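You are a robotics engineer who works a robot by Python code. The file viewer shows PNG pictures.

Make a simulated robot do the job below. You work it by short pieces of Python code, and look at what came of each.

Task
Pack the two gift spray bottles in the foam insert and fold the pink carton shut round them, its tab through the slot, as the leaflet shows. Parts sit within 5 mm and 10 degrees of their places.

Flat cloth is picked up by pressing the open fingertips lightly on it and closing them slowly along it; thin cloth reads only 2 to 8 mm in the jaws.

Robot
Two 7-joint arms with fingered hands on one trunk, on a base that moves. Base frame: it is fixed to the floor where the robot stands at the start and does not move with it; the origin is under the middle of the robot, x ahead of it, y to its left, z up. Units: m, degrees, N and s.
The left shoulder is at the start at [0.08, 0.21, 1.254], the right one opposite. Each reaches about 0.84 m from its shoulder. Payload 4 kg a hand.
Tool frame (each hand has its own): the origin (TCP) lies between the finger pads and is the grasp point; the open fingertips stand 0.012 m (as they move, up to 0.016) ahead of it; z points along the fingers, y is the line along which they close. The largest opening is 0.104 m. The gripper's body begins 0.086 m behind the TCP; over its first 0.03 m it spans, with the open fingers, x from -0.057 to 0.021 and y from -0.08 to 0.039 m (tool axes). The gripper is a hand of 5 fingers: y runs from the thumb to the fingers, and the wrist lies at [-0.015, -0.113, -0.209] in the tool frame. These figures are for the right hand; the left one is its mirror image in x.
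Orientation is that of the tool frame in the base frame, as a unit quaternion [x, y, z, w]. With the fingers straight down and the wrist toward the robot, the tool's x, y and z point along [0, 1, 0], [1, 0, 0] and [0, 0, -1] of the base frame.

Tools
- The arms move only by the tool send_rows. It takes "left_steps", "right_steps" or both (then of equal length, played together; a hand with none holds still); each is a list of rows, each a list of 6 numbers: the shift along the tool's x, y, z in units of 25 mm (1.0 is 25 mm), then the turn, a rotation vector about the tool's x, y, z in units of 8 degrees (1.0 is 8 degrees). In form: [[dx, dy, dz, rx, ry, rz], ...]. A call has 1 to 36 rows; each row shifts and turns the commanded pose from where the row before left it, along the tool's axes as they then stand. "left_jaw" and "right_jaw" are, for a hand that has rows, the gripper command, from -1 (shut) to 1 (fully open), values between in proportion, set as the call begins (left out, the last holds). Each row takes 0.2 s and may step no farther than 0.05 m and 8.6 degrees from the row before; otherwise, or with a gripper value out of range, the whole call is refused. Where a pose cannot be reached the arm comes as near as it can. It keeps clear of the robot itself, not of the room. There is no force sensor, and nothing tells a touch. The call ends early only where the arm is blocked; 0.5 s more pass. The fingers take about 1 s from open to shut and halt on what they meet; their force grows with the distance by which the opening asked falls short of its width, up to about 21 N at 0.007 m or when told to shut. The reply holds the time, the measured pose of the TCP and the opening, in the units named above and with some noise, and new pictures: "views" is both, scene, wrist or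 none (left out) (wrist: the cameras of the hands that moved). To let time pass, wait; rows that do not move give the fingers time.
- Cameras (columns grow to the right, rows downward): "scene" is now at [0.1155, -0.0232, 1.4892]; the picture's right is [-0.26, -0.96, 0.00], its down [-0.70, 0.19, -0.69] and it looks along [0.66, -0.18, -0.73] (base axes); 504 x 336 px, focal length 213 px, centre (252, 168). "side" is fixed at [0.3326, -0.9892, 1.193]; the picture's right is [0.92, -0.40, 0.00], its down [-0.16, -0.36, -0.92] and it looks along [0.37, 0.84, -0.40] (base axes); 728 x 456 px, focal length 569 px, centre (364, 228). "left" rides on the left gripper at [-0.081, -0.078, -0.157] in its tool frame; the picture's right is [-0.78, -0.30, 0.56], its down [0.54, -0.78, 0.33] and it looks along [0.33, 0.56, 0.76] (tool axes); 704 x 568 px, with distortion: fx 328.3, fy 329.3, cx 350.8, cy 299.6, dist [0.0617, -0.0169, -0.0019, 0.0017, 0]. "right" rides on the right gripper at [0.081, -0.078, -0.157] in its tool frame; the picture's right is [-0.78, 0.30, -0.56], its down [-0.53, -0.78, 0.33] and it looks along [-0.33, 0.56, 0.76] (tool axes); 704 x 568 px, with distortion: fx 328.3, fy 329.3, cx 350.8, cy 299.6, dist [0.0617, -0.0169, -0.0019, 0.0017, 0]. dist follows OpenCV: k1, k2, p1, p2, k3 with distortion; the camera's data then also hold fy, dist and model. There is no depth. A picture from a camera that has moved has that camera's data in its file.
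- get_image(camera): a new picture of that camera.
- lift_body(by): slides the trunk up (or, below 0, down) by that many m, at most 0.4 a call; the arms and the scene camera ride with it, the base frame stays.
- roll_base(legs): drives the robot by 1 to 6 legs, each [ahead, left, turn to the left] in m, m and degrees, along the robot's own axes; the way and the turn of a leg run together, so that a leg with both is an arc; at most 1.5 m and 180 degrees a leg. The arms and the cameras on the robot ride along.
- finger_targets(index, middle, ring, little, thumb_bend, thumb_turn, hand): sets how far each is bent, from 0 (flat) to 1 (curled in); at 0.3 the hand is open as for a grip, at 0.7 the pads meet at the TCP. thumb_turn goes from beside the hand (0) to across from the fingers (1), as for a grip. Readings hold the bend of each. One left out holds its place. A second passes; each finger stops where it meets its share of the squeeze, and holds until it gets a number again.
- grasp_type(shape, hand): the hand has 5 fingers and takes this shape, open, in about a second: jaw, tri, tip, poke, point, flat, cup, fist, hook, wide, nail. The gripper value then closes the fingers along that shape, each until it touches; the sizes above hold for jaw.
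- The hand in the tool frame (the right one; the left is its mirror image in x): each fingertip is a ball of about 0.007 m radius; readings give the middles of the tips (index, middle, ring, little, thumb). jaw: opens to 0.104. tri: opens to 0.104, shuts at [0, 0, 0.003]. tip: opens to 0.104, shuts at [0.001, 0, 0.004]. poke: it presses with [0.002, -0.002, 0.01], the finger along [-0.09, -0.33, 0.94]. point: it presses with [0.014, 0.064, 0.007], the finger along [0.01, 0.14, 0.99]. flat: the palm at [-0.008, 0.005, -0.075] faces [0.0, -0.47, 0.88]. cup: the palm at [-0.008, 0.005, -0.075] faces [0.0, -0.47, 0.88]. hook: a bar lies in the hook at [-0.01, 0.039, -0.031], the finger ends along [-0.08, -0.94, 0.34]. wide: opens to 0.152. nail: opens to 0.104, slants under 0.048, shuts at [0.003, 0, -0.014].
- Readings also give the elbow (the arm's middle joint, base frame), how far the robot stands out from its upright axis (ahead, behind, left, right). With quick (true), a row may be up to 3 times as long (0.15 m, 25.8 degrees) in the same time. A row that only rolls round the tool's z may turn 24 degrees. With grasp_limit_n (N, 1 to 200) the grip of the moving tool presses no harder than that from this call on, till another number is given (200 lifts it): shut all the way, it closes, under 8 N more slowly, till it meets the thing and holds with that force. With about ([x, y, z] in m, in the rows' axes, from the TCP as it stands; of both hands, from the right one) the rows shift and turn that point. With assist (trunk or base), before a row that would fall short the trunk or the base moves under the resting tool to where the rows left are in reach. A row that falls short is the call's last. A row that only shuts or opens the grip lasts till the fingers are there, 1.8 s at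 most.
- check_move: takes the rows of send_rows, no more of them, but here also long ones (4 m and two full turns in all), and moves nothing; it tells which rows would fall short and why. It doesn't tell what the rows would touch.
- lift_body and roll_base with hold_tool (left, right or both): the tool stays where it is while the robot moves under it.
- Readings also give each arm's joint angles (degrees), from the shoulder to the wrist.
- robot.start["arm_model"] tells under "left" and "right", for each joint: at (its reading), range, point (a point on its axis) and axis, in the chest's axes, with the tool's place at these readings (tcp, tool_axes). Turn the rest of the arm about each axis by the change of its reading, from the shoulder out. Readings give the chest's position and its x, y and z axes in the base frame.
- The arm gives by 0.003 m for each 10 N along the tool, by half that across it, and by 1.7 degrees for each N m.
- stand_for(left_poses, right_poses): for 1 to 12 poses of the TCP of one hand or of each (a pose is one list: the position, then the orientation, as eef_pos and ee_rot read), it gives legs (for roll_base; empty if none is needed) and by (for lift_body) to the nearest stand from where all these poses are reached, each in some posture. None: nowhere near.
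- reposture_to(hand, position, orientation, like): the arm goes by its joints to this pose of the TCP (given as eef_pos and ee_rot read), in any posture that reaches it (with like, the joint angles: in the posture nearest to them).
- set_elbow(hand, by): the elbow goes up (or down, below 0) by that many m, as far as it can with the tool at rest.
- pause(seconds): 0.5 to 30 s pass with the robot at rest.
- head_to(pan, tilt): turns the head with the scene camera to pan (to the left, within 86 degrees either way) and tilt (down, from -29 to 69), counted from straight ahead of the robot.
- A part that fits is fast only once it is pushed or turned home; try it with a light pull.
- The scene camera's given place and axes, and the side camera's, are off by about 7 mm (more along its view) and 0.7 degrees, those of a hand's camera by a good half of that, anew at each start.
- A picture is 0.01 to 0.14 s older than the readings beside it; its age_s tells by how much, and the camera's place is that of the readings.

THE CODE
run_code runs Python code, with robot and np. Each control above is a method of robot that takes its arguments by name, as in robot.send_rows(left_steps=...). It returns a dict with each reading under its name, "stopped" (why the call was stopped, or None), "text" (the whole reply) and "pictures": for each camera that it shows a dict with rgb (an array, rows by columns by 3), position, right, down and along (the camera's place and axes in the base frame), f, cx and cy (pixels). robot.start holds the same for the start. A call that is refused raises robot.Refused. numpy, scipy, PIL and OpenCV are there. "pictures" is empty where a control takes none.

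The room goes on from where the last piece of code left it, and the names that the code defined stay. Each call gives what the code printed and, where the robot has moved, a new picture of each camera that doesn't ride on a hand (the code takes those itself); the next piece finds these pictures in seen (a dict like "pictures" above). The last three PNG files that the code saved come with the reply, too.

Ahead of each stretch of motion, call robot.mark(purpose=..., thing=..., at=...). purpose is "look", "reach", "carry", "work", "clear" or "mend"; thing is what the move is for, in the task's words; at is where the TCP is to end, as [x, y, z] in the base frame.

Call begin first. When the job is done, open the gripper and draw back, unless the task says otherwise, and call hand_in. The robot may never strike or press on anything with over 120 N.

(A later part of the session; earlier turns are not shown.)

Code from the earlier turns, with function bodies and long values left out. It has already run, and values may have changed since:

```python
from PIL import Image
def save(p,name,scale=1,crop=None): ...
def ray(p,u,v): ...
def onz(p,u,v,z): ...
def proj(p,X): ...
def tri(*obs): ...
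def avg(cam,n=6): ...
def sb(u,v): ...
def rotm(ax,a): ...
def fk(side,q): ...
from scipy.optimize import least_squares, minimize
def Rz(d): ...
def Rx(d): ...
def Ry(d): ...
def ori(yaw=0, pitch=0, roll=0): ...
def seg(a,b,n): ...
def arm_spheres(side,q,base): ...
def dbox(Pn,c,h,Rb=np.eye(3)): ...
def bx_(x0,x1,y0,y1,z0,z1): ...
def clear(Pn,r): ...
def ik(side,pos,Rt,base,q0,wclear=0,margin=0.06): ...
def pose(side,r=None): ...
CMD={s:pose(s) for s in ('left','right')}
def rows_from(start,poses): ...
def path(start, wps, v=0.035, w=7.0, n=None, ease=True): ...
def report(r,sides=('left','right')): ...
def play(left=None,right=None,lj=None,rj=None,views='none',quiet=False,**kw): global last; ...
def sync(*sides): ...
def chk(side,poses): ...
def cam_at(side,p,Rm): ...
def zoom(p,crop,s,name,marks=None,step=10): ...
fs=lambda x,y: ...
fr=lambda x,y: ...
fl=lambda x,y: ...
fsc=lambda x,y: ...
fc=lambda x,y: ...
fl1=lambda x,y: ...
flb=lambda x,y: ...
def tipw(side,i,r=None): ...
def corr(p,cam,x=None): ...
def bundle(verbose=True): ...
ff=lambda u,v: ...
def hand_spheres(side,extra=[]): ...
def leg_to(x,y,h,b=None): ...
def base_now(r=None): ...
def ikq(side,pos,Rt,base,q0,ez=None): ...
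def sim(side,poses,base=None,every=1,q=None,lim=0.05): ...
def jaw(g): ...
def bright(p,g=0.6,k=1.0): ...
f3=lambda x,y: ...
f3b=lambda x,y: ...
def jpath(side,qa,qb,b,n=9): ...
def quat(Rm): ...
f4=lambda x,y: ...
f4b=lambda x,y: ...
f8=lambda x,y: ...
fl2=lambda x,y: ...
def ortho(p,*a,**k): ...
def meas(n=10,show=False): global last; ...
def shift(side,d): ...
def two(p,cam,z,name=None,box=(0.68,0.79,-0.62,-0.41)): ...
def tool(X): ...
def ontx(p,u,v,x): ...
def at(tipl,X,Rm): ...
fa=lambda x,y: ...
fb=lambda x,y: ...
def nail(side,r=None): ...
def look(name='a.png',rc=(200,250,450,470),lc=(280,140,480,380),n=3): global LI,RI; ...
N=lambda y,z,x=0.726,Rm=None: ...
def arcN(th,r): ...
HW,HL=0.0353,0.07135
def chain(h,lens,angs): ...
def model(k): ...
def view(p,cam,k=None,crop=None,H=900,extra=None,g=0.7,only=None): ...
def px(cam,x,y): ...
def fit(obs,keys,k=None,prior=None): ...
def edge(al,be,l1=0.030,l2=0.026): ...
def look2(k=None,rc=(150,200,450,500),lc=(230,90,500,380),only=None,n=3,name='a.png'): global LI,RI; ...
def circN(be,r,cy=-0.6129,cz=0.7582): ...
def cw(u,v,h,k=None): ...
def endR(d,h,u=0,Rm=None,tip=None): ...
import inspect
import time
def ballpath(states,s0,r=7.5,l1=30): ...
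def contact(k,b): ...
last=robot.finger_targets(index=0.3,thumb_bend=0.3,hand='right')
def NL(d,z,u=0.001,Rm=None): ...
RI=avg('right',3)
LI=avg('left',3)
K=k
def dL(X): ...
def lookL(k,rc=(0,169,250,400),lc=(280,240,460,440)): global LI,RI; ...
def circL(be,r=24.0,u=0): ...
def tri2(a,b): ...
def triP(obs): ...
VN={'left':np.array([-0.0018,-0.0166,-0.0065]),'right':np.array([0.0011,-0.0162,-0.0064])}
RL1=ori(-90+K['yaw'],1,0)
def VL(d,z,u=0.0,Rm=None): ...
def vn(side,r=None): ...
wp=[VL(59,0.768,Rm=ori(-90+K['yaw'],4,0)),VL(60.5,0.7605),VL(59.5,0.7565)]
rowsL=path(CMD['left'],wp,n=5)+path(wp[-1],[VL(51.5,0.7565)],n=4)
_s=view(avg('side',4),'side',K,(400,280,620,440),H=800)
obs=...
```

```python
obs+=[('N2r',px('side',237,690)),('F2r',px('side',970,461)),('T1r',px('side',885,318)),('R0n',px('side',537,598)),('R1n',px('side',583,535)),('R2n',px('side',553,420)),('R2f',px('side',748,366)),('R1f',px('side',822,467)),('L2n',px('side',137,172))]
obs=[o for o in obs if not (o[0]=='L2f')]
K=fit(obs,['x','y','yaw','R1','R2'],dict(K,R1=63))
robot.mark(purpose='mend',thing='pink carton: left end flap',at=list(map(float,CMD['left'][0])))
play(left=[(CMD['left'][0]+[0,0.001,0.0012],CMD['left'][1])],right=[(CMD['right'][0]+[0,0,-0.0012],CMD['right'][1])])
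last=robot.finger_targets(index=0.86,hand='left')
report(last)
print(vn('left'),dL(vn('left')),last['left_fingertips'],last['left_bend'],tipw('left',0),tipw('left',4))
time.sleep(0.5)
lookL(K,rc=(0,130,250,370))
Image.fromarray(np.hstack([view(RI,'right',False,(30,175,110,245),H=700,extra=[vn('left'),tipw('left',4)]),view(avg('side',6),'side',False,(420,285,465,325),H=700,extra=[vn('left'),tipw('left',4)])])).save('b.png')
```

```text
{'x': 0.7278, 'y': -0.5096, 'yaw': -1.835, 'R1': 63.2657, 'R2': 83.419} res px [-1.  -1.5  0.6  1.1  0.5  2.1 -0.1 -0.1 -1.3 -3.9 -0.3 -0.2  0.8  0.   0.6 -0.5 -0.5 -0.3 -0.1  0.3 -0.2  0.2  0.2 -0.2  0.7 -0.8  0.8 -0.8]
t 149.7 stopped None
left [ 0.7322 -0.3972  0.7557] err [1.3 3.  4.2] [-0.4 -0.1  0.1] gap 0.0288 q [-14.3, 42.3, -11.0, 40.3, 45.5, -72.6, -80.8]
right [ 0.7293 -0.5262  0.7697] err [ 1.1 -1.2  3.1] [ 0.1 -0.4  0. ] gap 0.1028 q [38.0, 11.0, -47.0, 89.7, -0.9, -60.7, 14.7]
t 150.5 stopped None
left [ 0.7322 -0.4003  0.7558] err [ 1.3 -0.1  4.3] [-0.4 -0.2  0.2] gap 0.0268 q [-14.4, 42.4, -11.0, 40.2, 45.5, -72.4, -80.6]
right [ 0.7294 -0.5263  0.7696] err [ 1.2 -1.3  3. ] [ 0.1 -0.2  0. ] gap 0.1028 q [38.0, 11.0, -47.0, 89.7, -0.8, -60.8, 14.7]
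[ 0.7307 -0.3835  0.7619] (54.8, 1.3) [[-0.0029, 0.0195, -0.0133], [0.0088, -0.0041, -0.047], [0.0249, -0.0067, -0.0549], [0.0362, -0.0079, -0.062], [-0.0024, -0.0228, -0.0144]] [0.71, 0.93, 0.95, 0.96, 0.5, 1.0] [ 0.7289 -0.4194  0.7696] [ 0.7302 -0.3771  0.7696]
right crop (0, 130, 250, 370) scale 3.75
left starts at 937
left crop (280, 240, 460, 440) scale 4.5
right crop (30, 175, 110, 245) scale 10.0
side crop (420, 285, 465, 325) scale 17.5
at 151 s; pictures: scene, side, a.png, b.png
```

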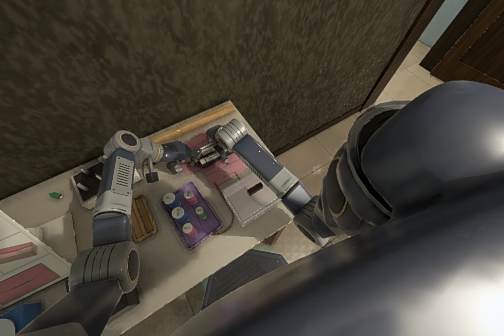

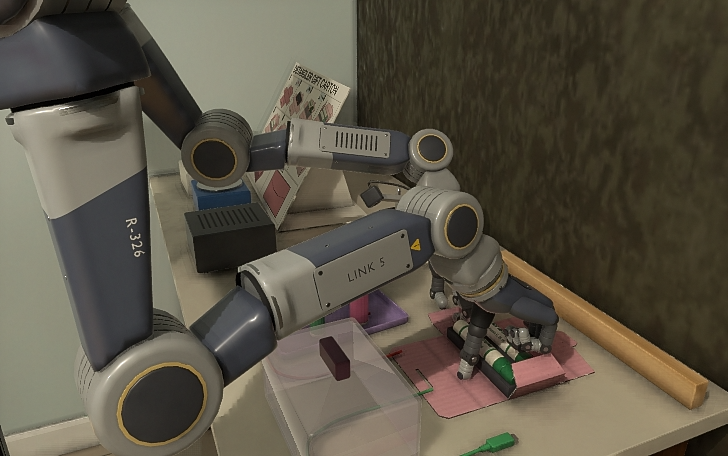

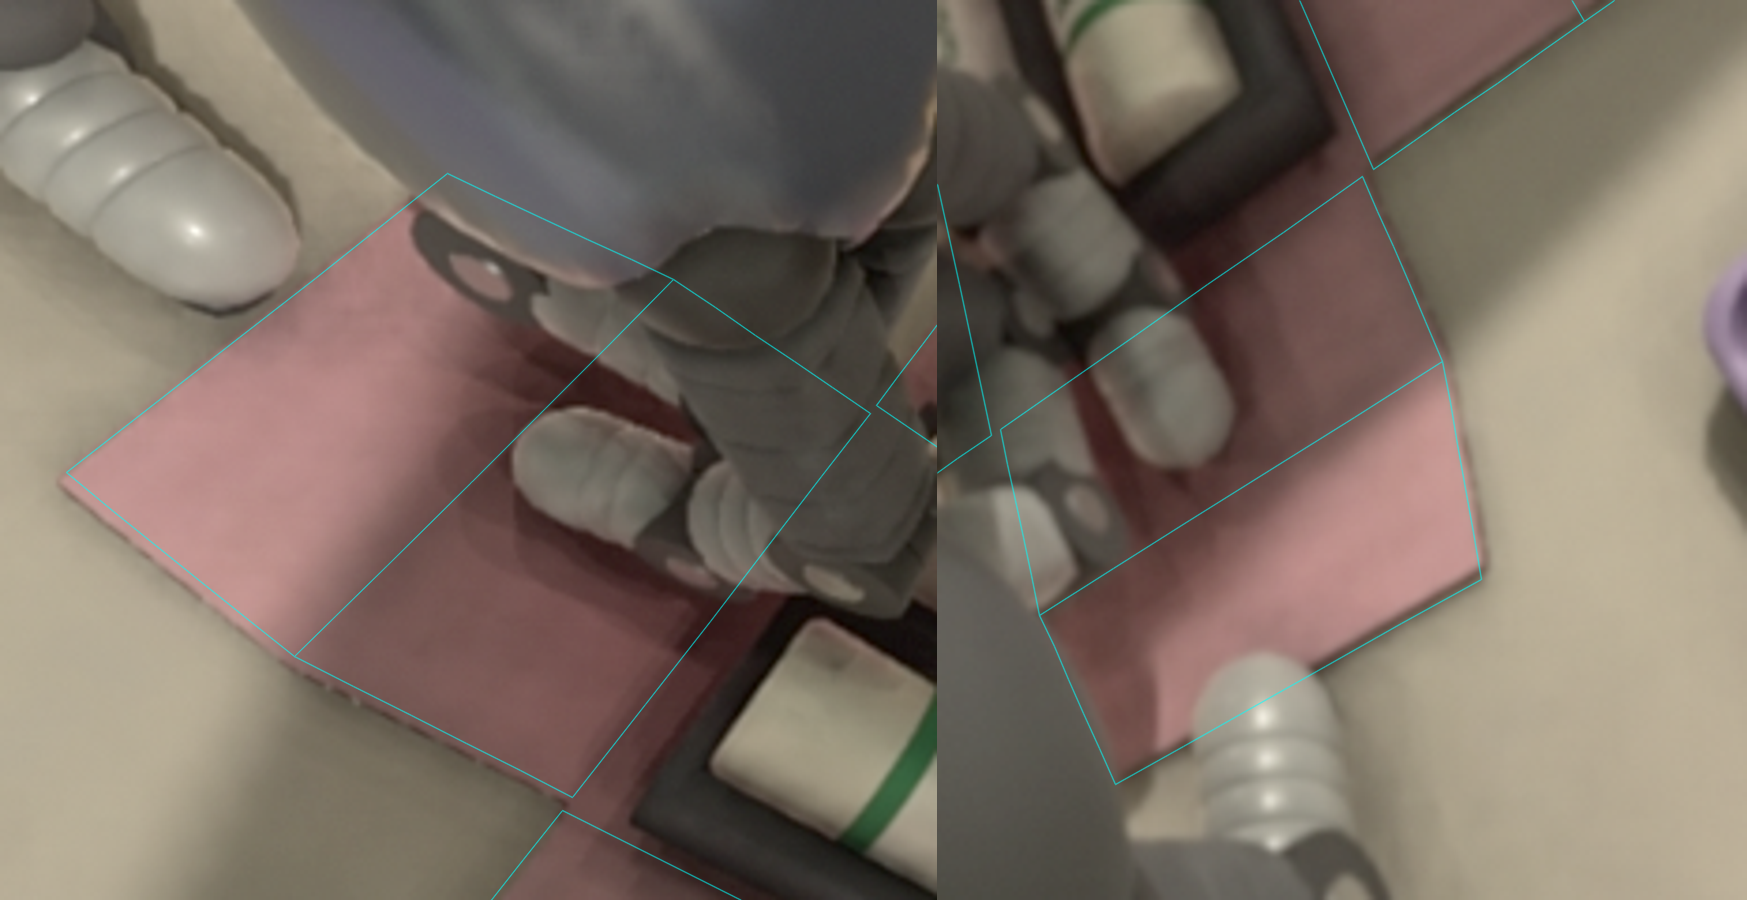

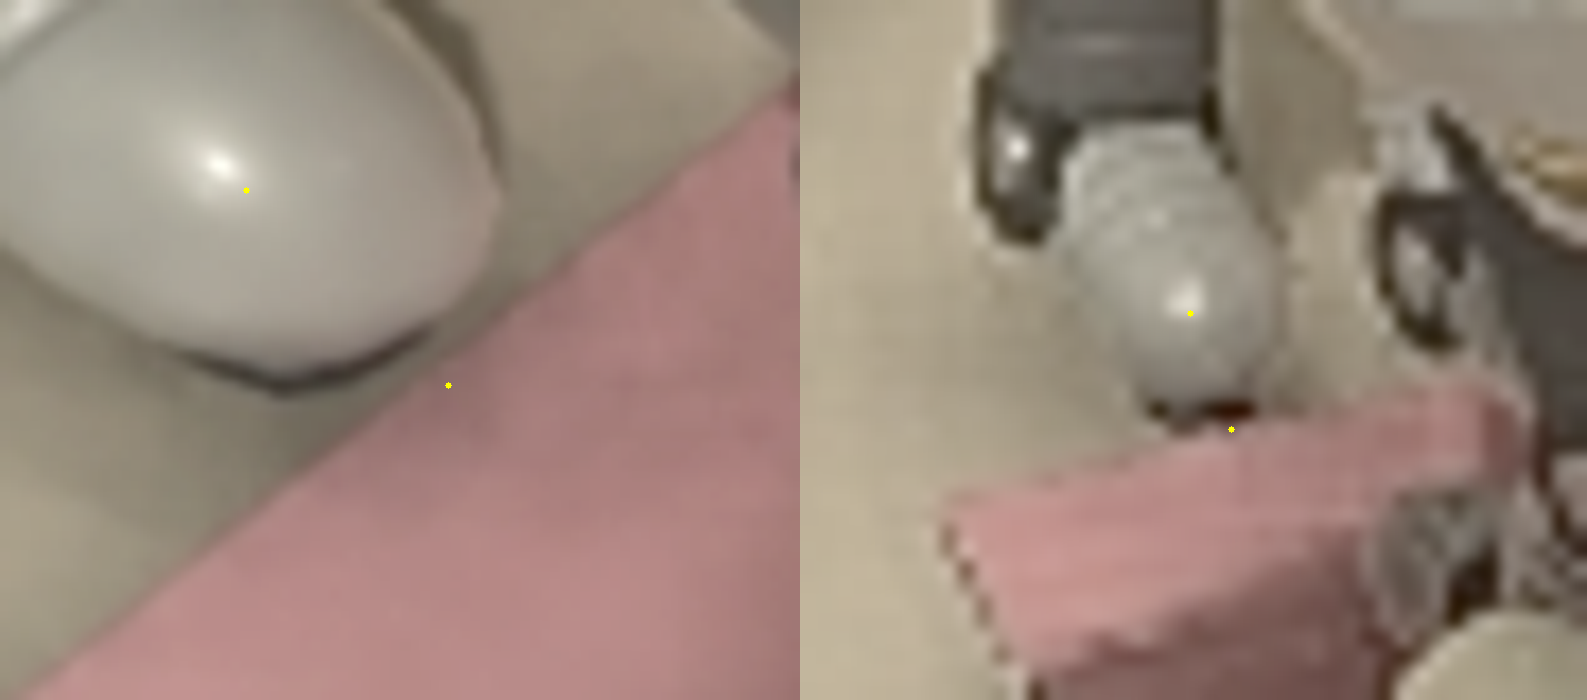

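```python
R6=ori(-90+K['yaw'],6,0)
P=VL(56,0.7585,u=0.001,Rm=R6)
robot.mark(purpose='mend',thing='pink carton: left end flap',at=list(map(float,P[0])))
play(left=path(CMD['left'],[P],n=2)+[P]*2)
print(vn('left'),dL(vn('left')),last['left_fingertips'],last['left_bend'],tipw('left',0),tipw('left',4))
time.sleep(0.5)
lookL(K,rc=(0,130,250,370))
Image.fromarray(np.hstack([view(RI,'right',False,(30,175,110,245),H=700,extra=[vn('left'),tipw('left',4)]),view(avg('side',6),'side',False,(420,285,465,325),H=700,extra=[vn('left'),tipw('left',4)])])).save('b.png')
```

```text
t 151.4 stopped None
left [ 0.736  -0.3986  0.7546] err [1.9 1.  0.8] [ 0.3 -0.2  0.2] gap 0.0271 q [-13.4, 42.3, -8.9, 38.3, 49.4, -72.4, -85.6]
[ 0.7347 -0.3814  0.7594] (57.1, -1.2) [[-0.0033, 0.0193, -0.013], [0.0088, -0.0041, -0.047], [0.0249, -0.0067, -0.0549], [0.0362, -0.0079, -0.062], [-0.0018, -0.0219, -0.0152]] [0.71, 0.93, 0.95, 0.96, 0.5, 1.0] [ 0.7322 -0.4164  0.7694] [ 0.7348 -0.3753  0.7675]
right crop (0, 130, 250, 370) scale 3.75
left starts at 937
left crop (280, 240, 460, 440) scale 4.5
right crop (30, 175, 110, 245) scale 10.0
side crop (420, 285, 465, 325) scale 17.5
at 151 s; pictures: scene, side, a.png, b.png
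```

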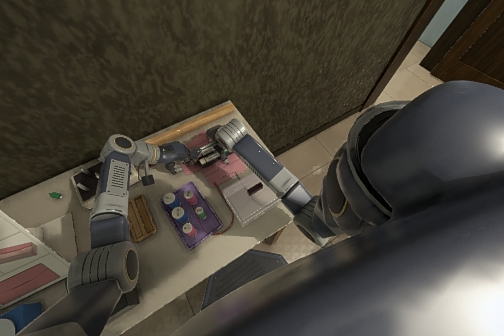

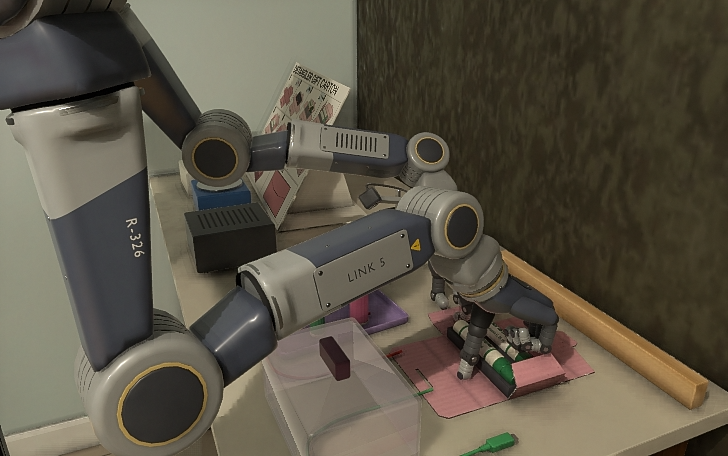

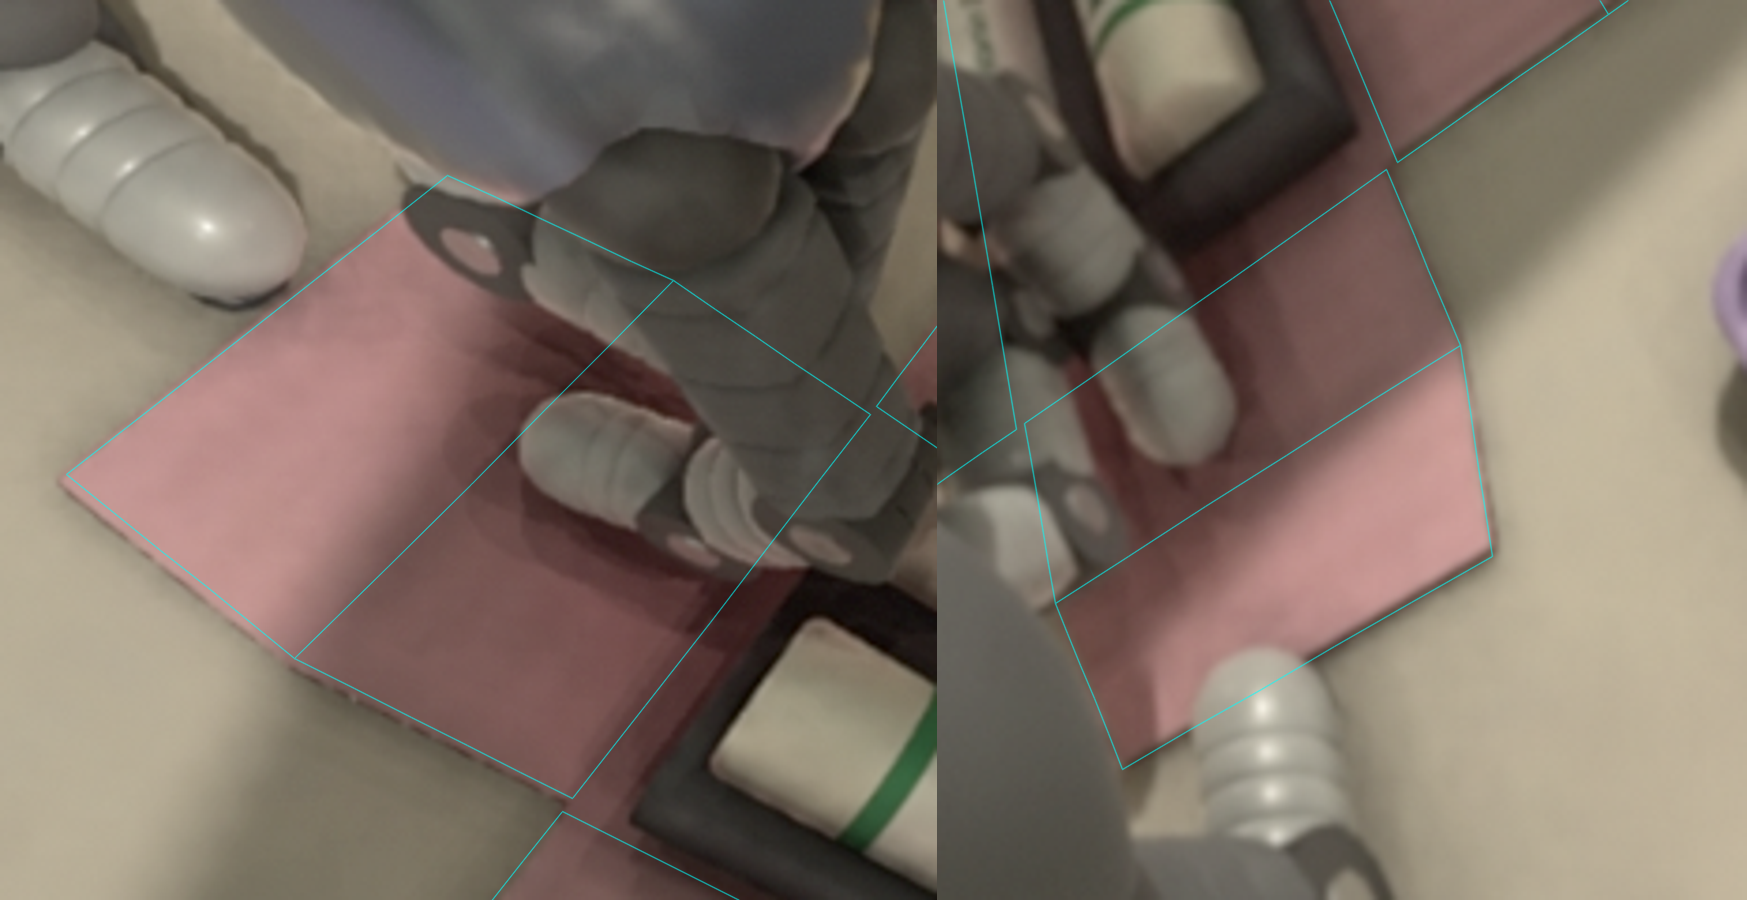

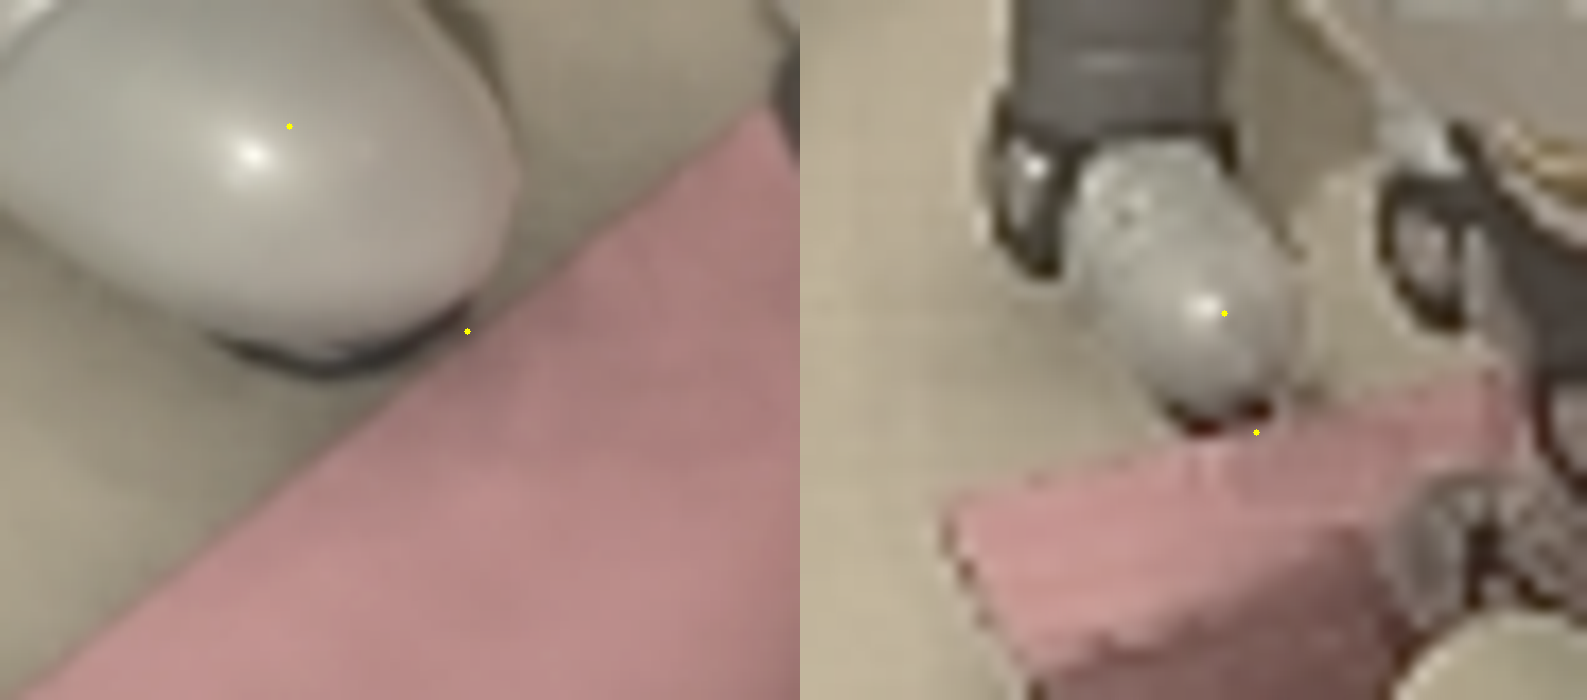

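```python
for nm,a,b in (('pitch6',(375,366),(422,428)),('pitch1',(335,378),(402,422))):
    X,res=triP([px('right',*a),px('side',*b)]);print(nm,X.round(4),dL(X),res)
last=robot.finger_targets(index=0.86,hand='left')
report(last,['left'])
print(vn('left'),dL(vn('left')),last['left_fingertips'],last['left_bend'],tipw('left',0),tipw('left',4))
time.sleep(0.5)
lookL(K,rc=(0,130,250,370))
Image.fromarray(np.hstack([view(RI,'right',False,(30,175,110,245),H=700,extra=[vn('left'),tipw('left',4)]),view(avg('side',6),'side',False,(420,285,465,325),H=700,extra=[vn('left'),tipw('left',4)])])).save('b.png')
```

```text
pitch6 [ 0.7309 -0.3805  0.7601] (57.9, -0.5) [ 0.1 -0.1 -0.5  0.1]
pitch1 [ 0.7291 -0.3803  0.761 ] (58.0, 0.4) [ 0.1 -0.1 -0.5  0.1]
t 152.7 stopped None
left [ 0.7362 -0.3984  0.7546] err [2.1 1.2 0.8] [ 0.3 -0.2  0.2] gap 0.0172 q [-13.4, 42.3, -9.0, 38.3, 49.4, -72.4, -85.6]
[ 0.7349 -0.3812  0.7594] (57.3, -1.2) [[-0.0056, 0.0094, -0.0138], [0.0088, -0.0041, -0.047], [0.0249, -0.0067, -0.0549], [0.0362, -0.0079, -0.062], [-0.0018, -0.0219, -0.0152]] [0.75, 0.93, 0.95, 0.96, 0.5, 1.0] [ 0.7303 -0.4062  0.7693] [ 0.735  -0.3751  0.7675]
right crop (0, 130, 250, 370) scale 3.75
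left starts at 937
left crop (280, 240, 460, 440) scale 4.5
right crop (30, 175, 110, 245) scale 10.0
side crop (420, 285, 465, 325) scale 17.5
at 153 s; pictures: scene, side, a.png, b.png
```

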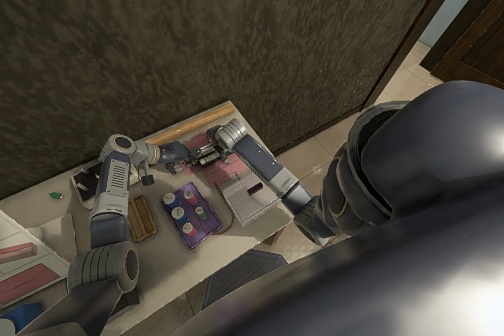

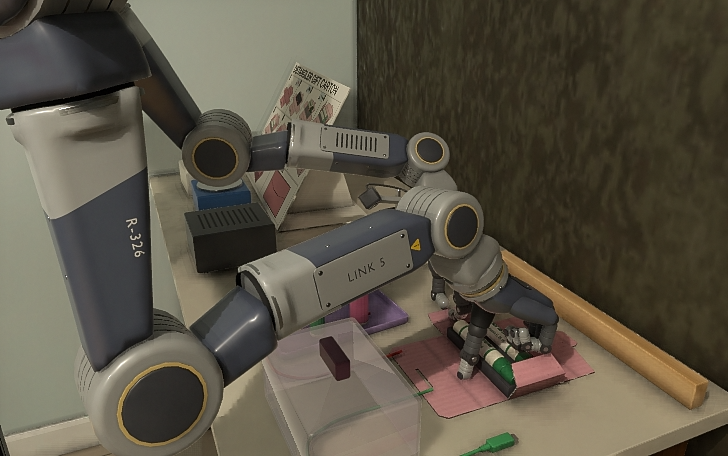

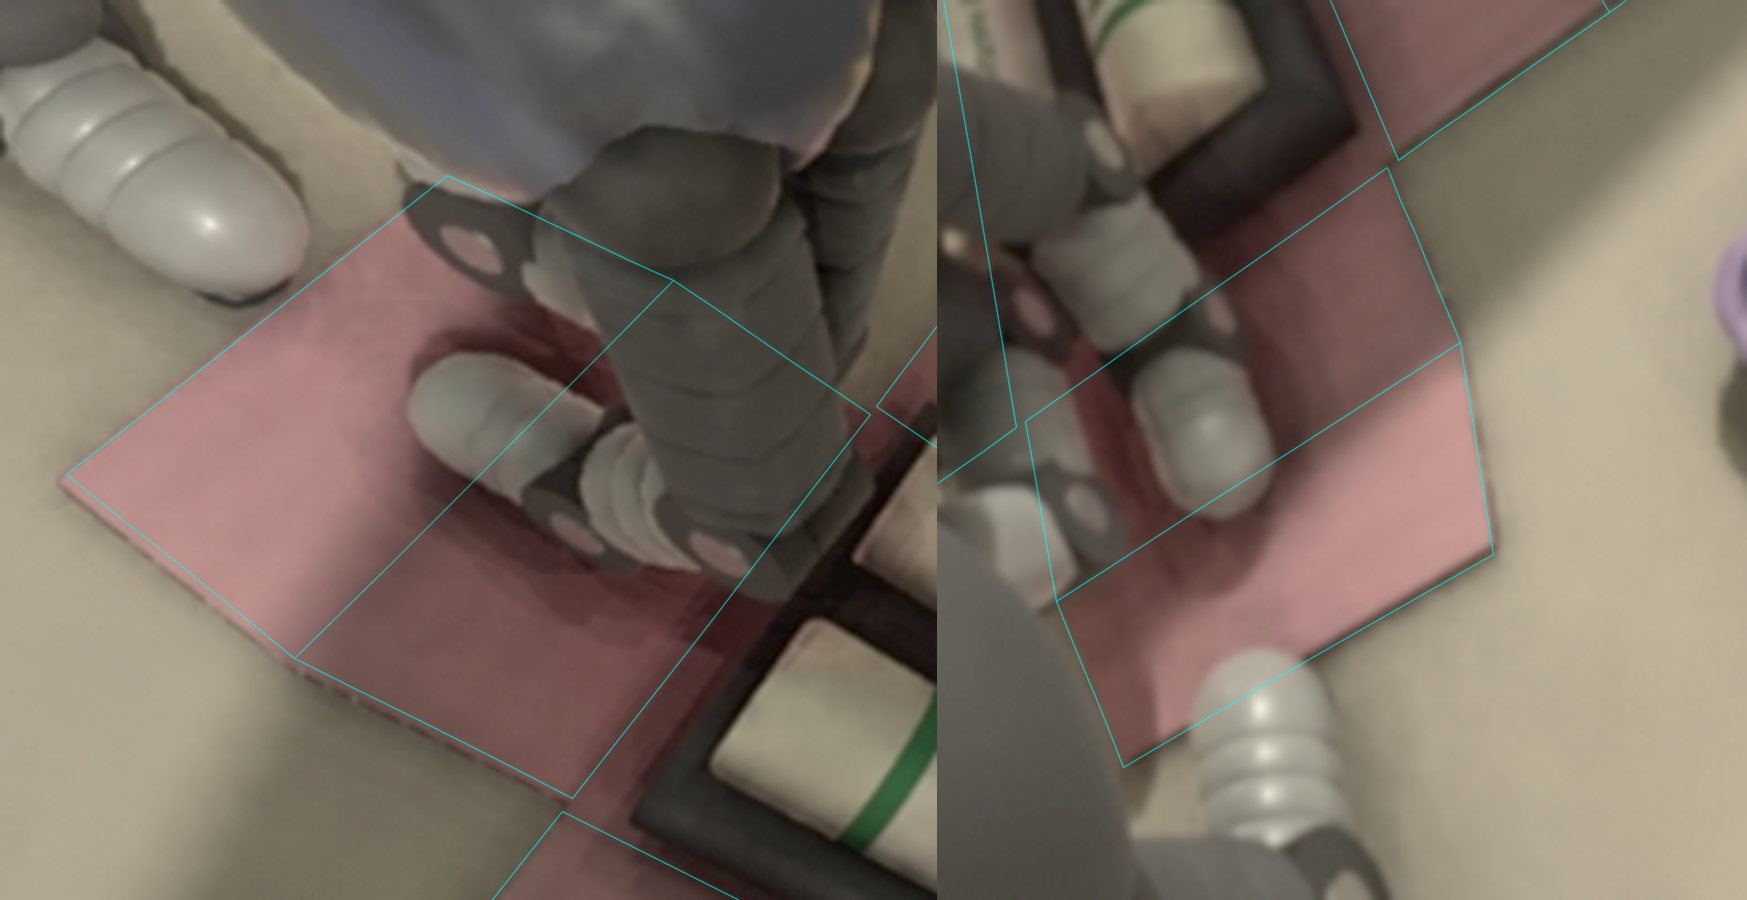

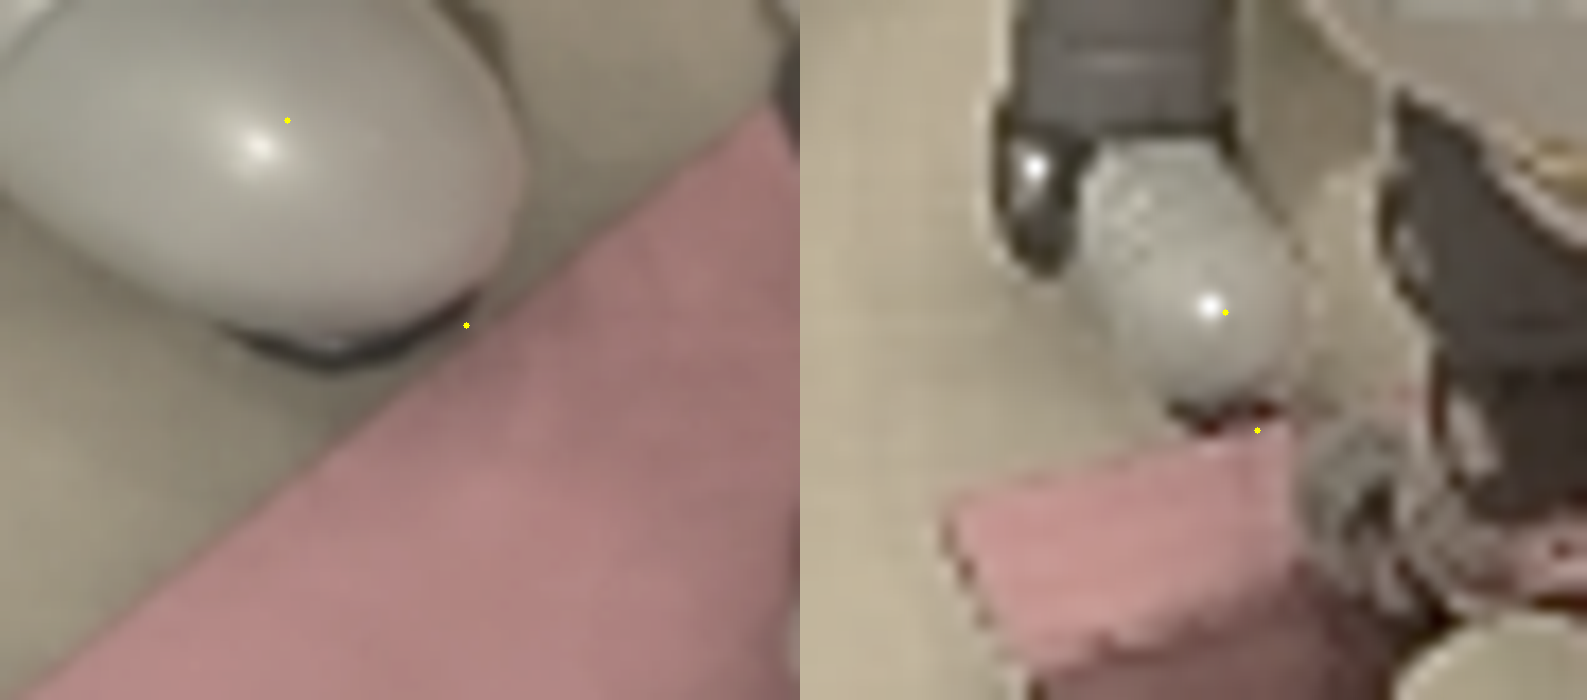

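```python
R5=ori(-90+K['yaw'],5.5,0)
P=VL(51,0.7578,u=0.000,Rm=R5)
robot.mark(purpose='work',thing='pink carton: left end flap',at=list(map(float,P[0])))
play(left=[VL(55,0.7578,u=0.0005,Rm=R5),VL(53,0.7578,Rm=R5),P])
print(vn('left'),dL(vn('left')),last['left_fingertips'],last['left_bend'],tipw('left',0),tipw('left',4))
time.sleep(0.3)
lookL(K,rc=(0,130,250,370))
Image.fromarray(np.hstack([view(RI,'right',False,(30,175,110,245),H=700,extra=[vn('left'),tipw('left',4)]),view(avg('side',6),'side',False,(420,285,465,325),H=700,extra=[vn('left'),tipw('left',4)])])).save('b.png')
```

```text
t 153.8 stopped None
left [ 0.7345 -0.4018  0.7551] err [1.5 2.8 2.2] [-0.1 -0.3  0.2] gap 0.0083 q [-13.8, 42.2, -9.0, 38.7, 49.2, -72.1, -85.1]
[ 0.7332 -0.3846  0.7599] (53.8, -0.7) [[-0.0061, -0.001, -0.0174], [0.0088, -0.0041, -0.047], [0.0249, -0.0067, -0.0549], [0.0362, -0.0079, -0.062], [-0.0016, -0.0238, -0.0157]] [0.79, 0.93, 0.95, 0.96, 0.5, 1.0] [ 0.7284 -0.3989  0.7723] [ 0.7335 -0.3765  0.7684]
right crop (0, 130, 250, 370) scale 3.75
left starts at 937
left crop (280, 240, 460, 440) scale 4.5
right crop (30, 175, 110, 245) scale 10.0
side crop (420, 285, 465, 325) scale 17.5
at 154 s; pictures: scene, side, a.png, b.png
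```

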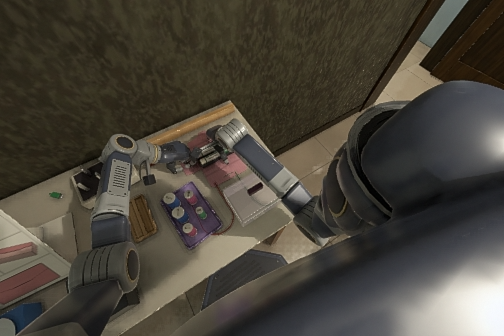

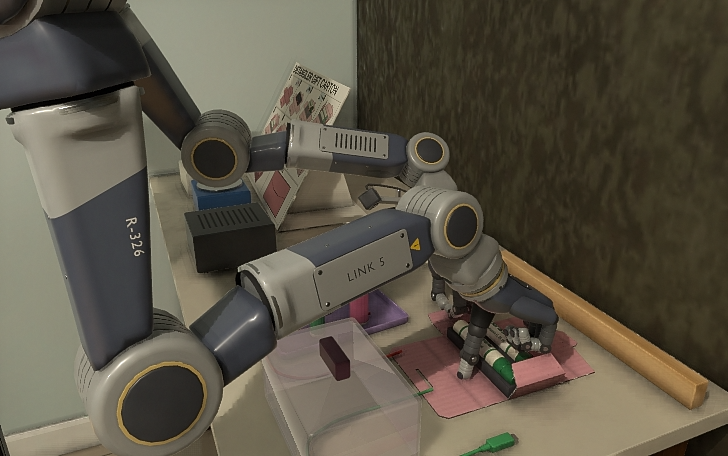

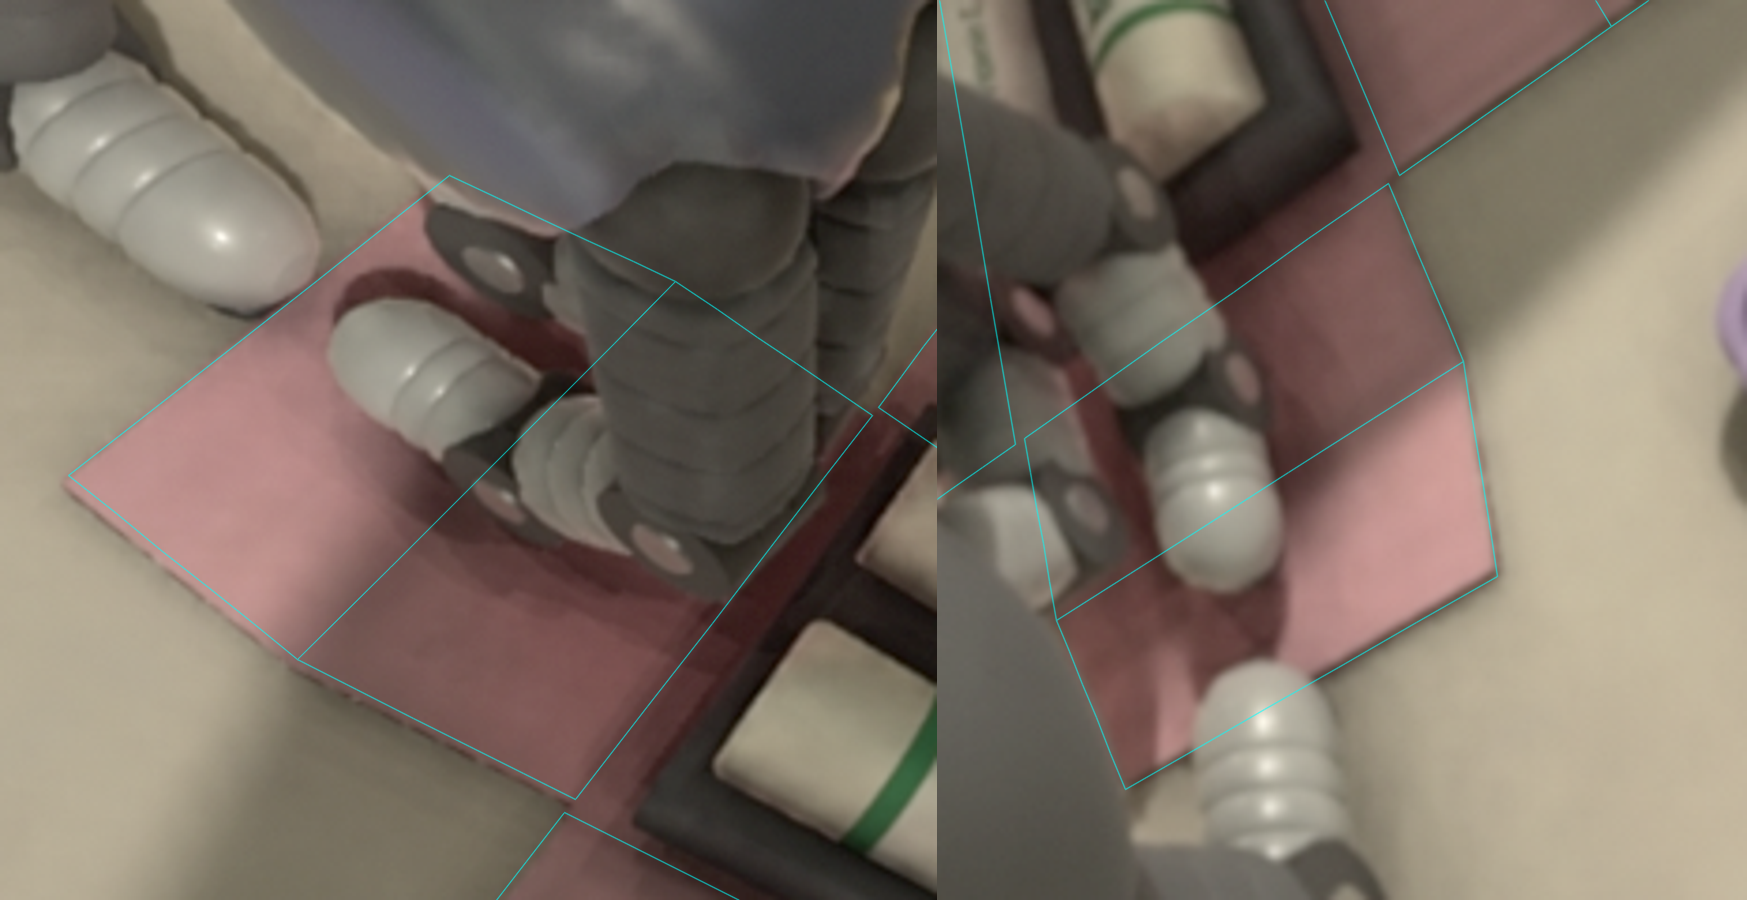

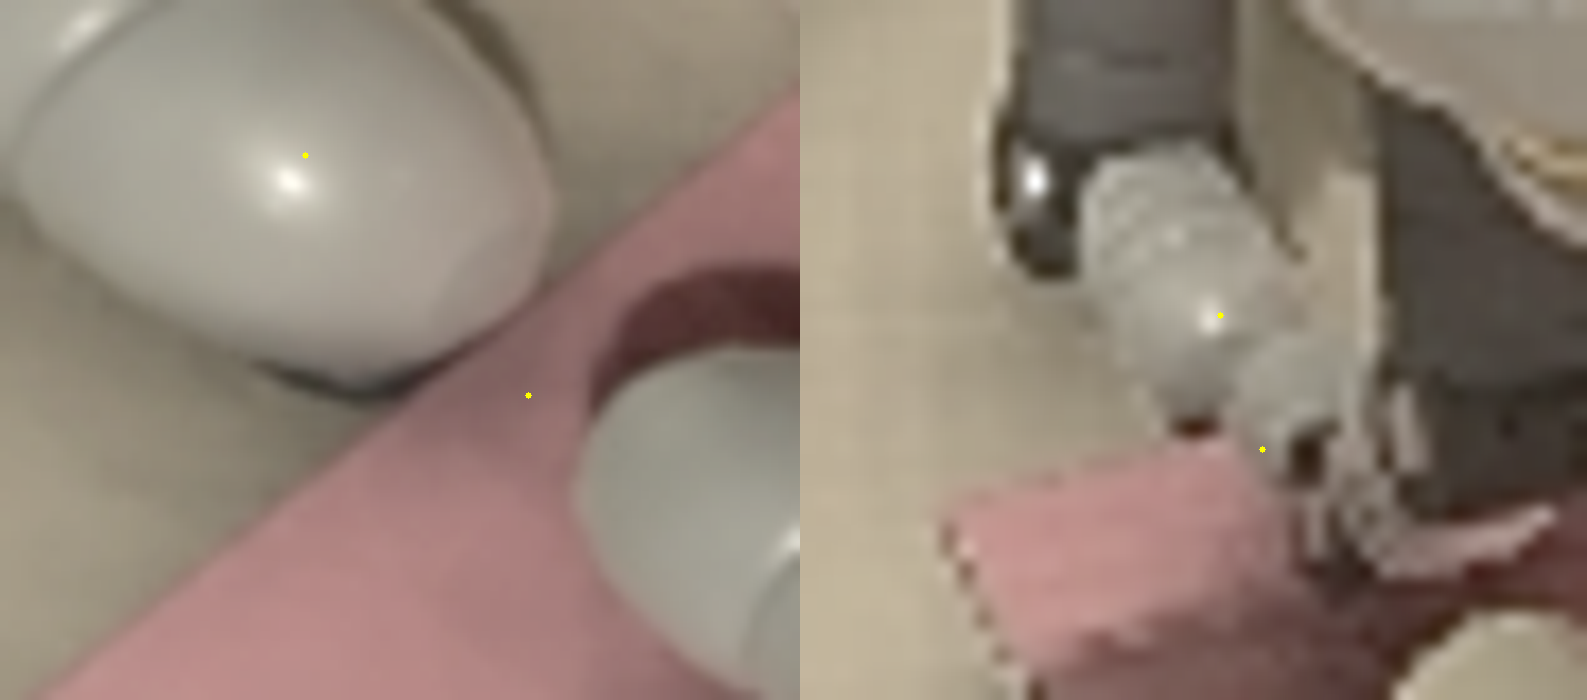

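```python
def circV(be,r=23.2): return VL(28.1+r*np.cos(np.radians(be)),0.7590+r*1e-3*np.sin(np.radians(be)),Rm=R5)
rowsL=[circV(3),circV(9),circV(17),circV(26),circV(34)]
robot.mark(purpose='work',thing='pink carton: left end flap',at=list(map(float,rowsL[-1][0])))
play(left=rowsL)
print(vn('left'),dL(vn('left')),last['left_fingertips'],last['left_bend'])
time.sleep(0.3)
k=dict(K,L2=32)
lookL(k,rc=(0,130,250,370))
Image.fromarray(view(avg('side',3),'side',k,(400,270,500,350),H=700)).save('b.png')
```

```text
t 155.3 stopped None
left [ 0.7342 -0.4049  0.7682] err [1.4 3.3 1.1] [-0.1 -0.3  0.2] gap 0.0017 q [-13.9, 41.9, -9.2, 41.6, 48.7, -73.7, -82.8]
[ 0.7329 -0.3877  0.773 ] (50.7, 12.4) [[-0.0034, -0.0143, -0.0278], [0.0088, -0.0041, -0.047], [0.0249, -0.0067, -0.0549], [0.0362, -0.0079, -0.062], [-0.0014, -0.0249, -0.0137]] [0.85, 0.93, 0.95, 0.96, 0.5, 1.0]
right crop (0, 130, 250, 370) scale 3.75
left starts at 937
left crop (280, 240, 460, 440) scale 4.5
side crop (400, 270, 500, 350) scale 8.75
at 155 s; pictures: scene, side, a.png, b.png
```

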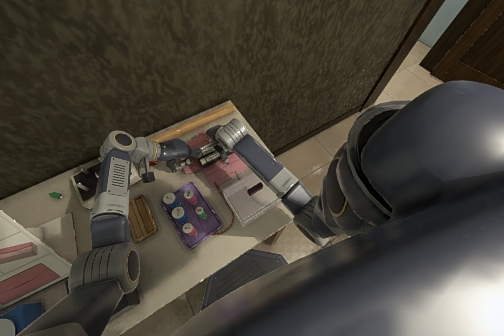

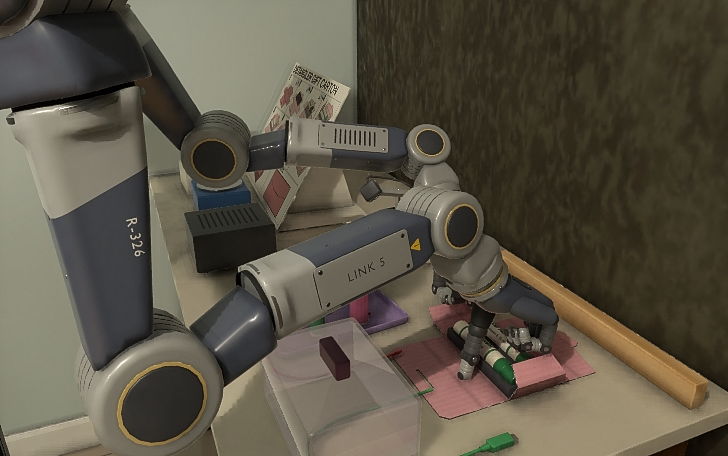

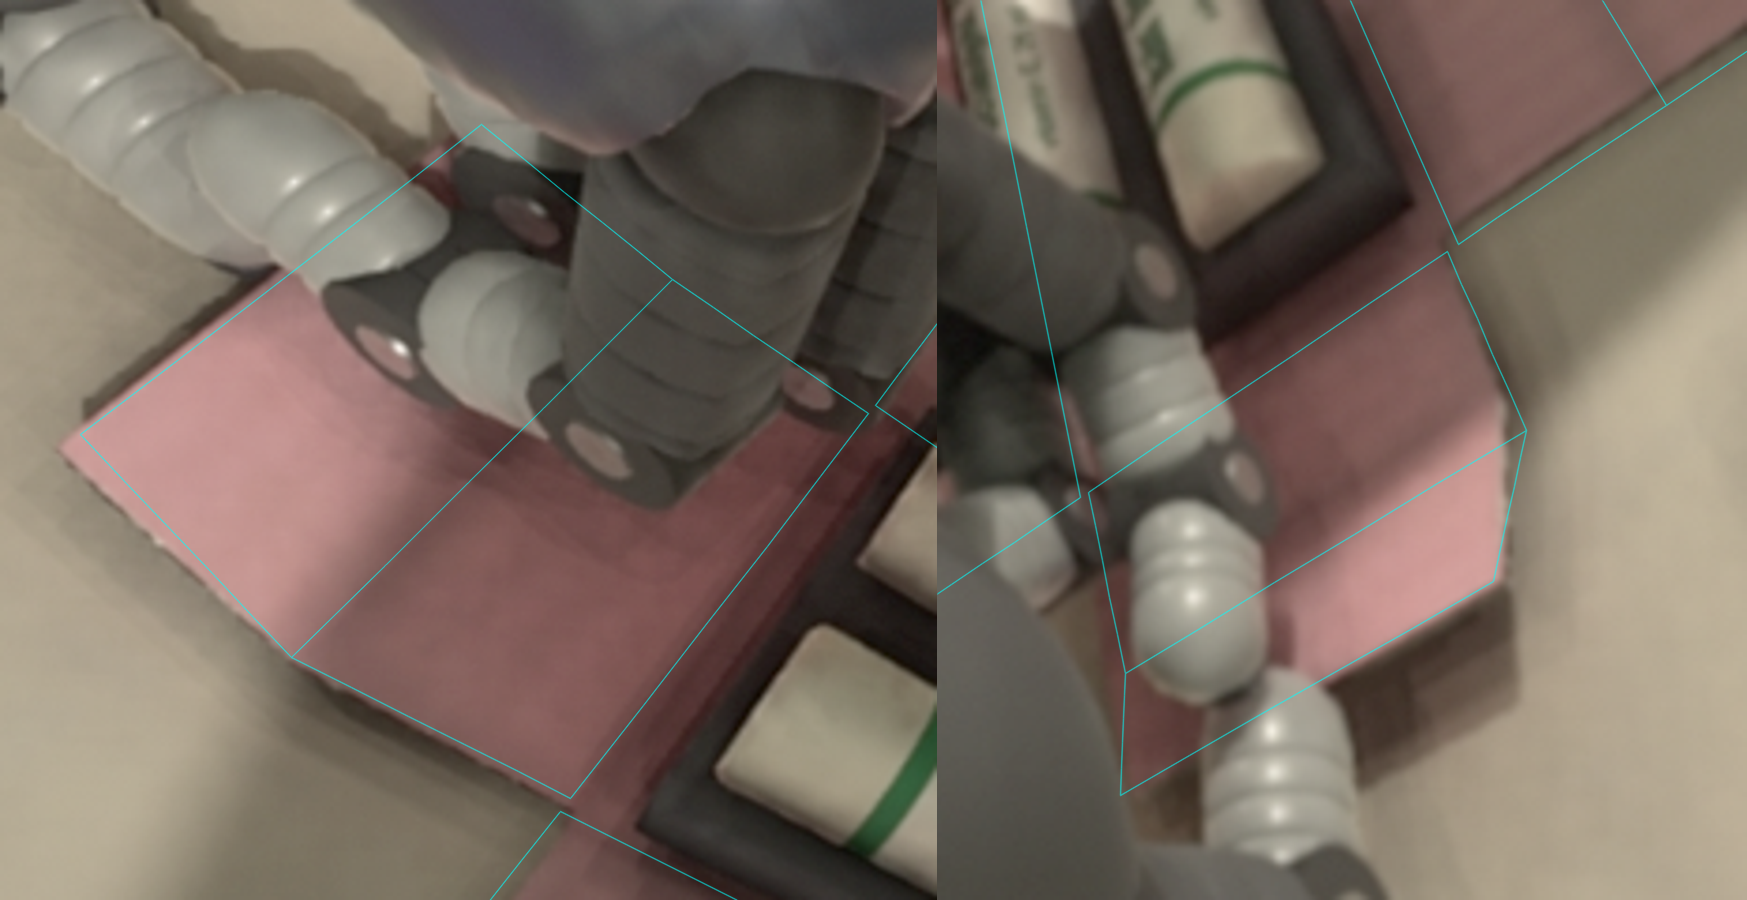

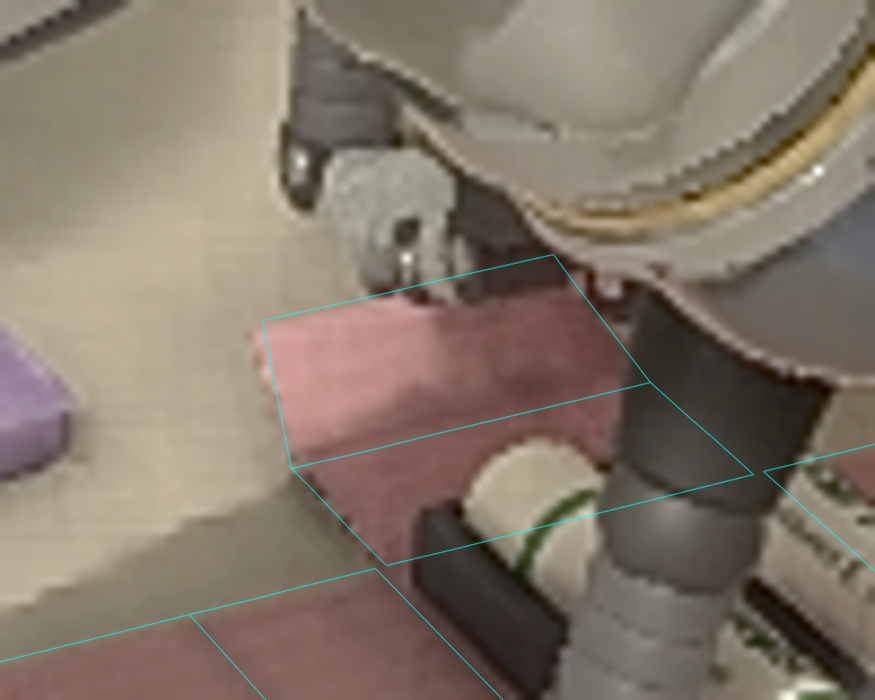

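```python
p,Rm=pose('left')
for nm,a,b in (('PIP',(600,452),(221,270)),('DIP',(385,350),(306,478)),('corner',(60,450),(562,582))):
    X,res=triP([px('right',*a),px('left',*b)]);print(nm,X.round(4),dL(X),res,(Rm.T@(X-p)).round(4))
print(fit([('L2n',px('right',60,450)),('L2n',px('left',562,582)),('L1n',px('left',568,405)),('L2n',px('side',256,335))],['L1','L2'],k))
```

```text
PIP [ 0.7152 -0.4242  0.8046] (13.6, 44.0) [ 0.3 -0.5  0.8 -0.3] [-0.0183  0.0233 -0.0344]
DIP [ 0.7195 -0.4026  0.792 ] (35.3, 31.4) [ 0.5 -0.9  1.3 -0.5] [-0.0147  0.0005 -0.0239]
corner [ 0.7027 -0.3851  0.7741] (52.3, 13.5) [ 0.6 -1.3  1.8 -0.9] [-0.032  -0.0183 -0.0079]
{'L1': 4.3389, 'L2': 20.2651} res px [ 0.8 -5.9  0.4  2.9  2.6  4.1  0.1 -1.7]
{'x': np.float64(0.7277947534444871), 'y': np.float64(-0.5096436866521941), 'yaw': np.float64(-1.8350296854274566), 'z': 0.7606, 'R1': np.float64(63.26567782491702), 'R2': np.float64(83.41900855312262), 'L1': np.float64(4.338912434331066), 'L2': np.float64(20.26506321163079), 'N1': 0, 'N2': 0, 'F1': 0, 'F2': 0, 'F3': 0}
at 155 s; pictures: none, as the robot has not moved
```

```python
rowsL=[circV(b,r) for b,r in ((44,23.2),(56,23.2),(69,23.2),(82,23.0),(95,22.8),(107,22.5),(114,22.3))]
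robot.mark(purpose='work',thing='pink carton: left end flap',at=list(map(float,rowsL[-1][0])))
play(left=rowsL)
print(vn('left'),dL(vn('left')),last['left_fingertips'],last['left_bend'])
time.sleep(0.3)
k=dict(K,L1=4,L2=105)
lookL(k,rc=(0,130,250,370),lc=(280,240,480,460))
Image.fromarray(view(avg('side',3),'side',k,(400,270,500,350),H=700)).save('b.png')
```

```text
t 157.1 stopped None
left [ 0.7323 -0.4378  0.7782] err [ 0.4 -1.3  3.7] [ 0.1 -0.2  0. ] gap 0.0 q [-17.5, 44.2, -9.7, 39.7, 48.6, -71.8, -79.9]
[ 0.731  -0.4206  0.7831] (17.7, 22.5) [[-0.0039, -0.0156, -0.0288], [0.0088, -0.0041, -0.047], [0.0249, -0.0067, -0.0549], [0.0362, -0.0079, -0.062], [-0.0019, -0.021, -0.0157]] [0.86, 0.93, 0.95, 0.96, 0.5, 1.0]
right crop (0, 130, 250, 370) scale 3.75
left starts at 937
left crop (280, 240, 480, 460) scale 4.091
side crop (400, 270, 500, 350) scale 8.75
at 157 s; pictures: scene, side, a.png, b.png
```

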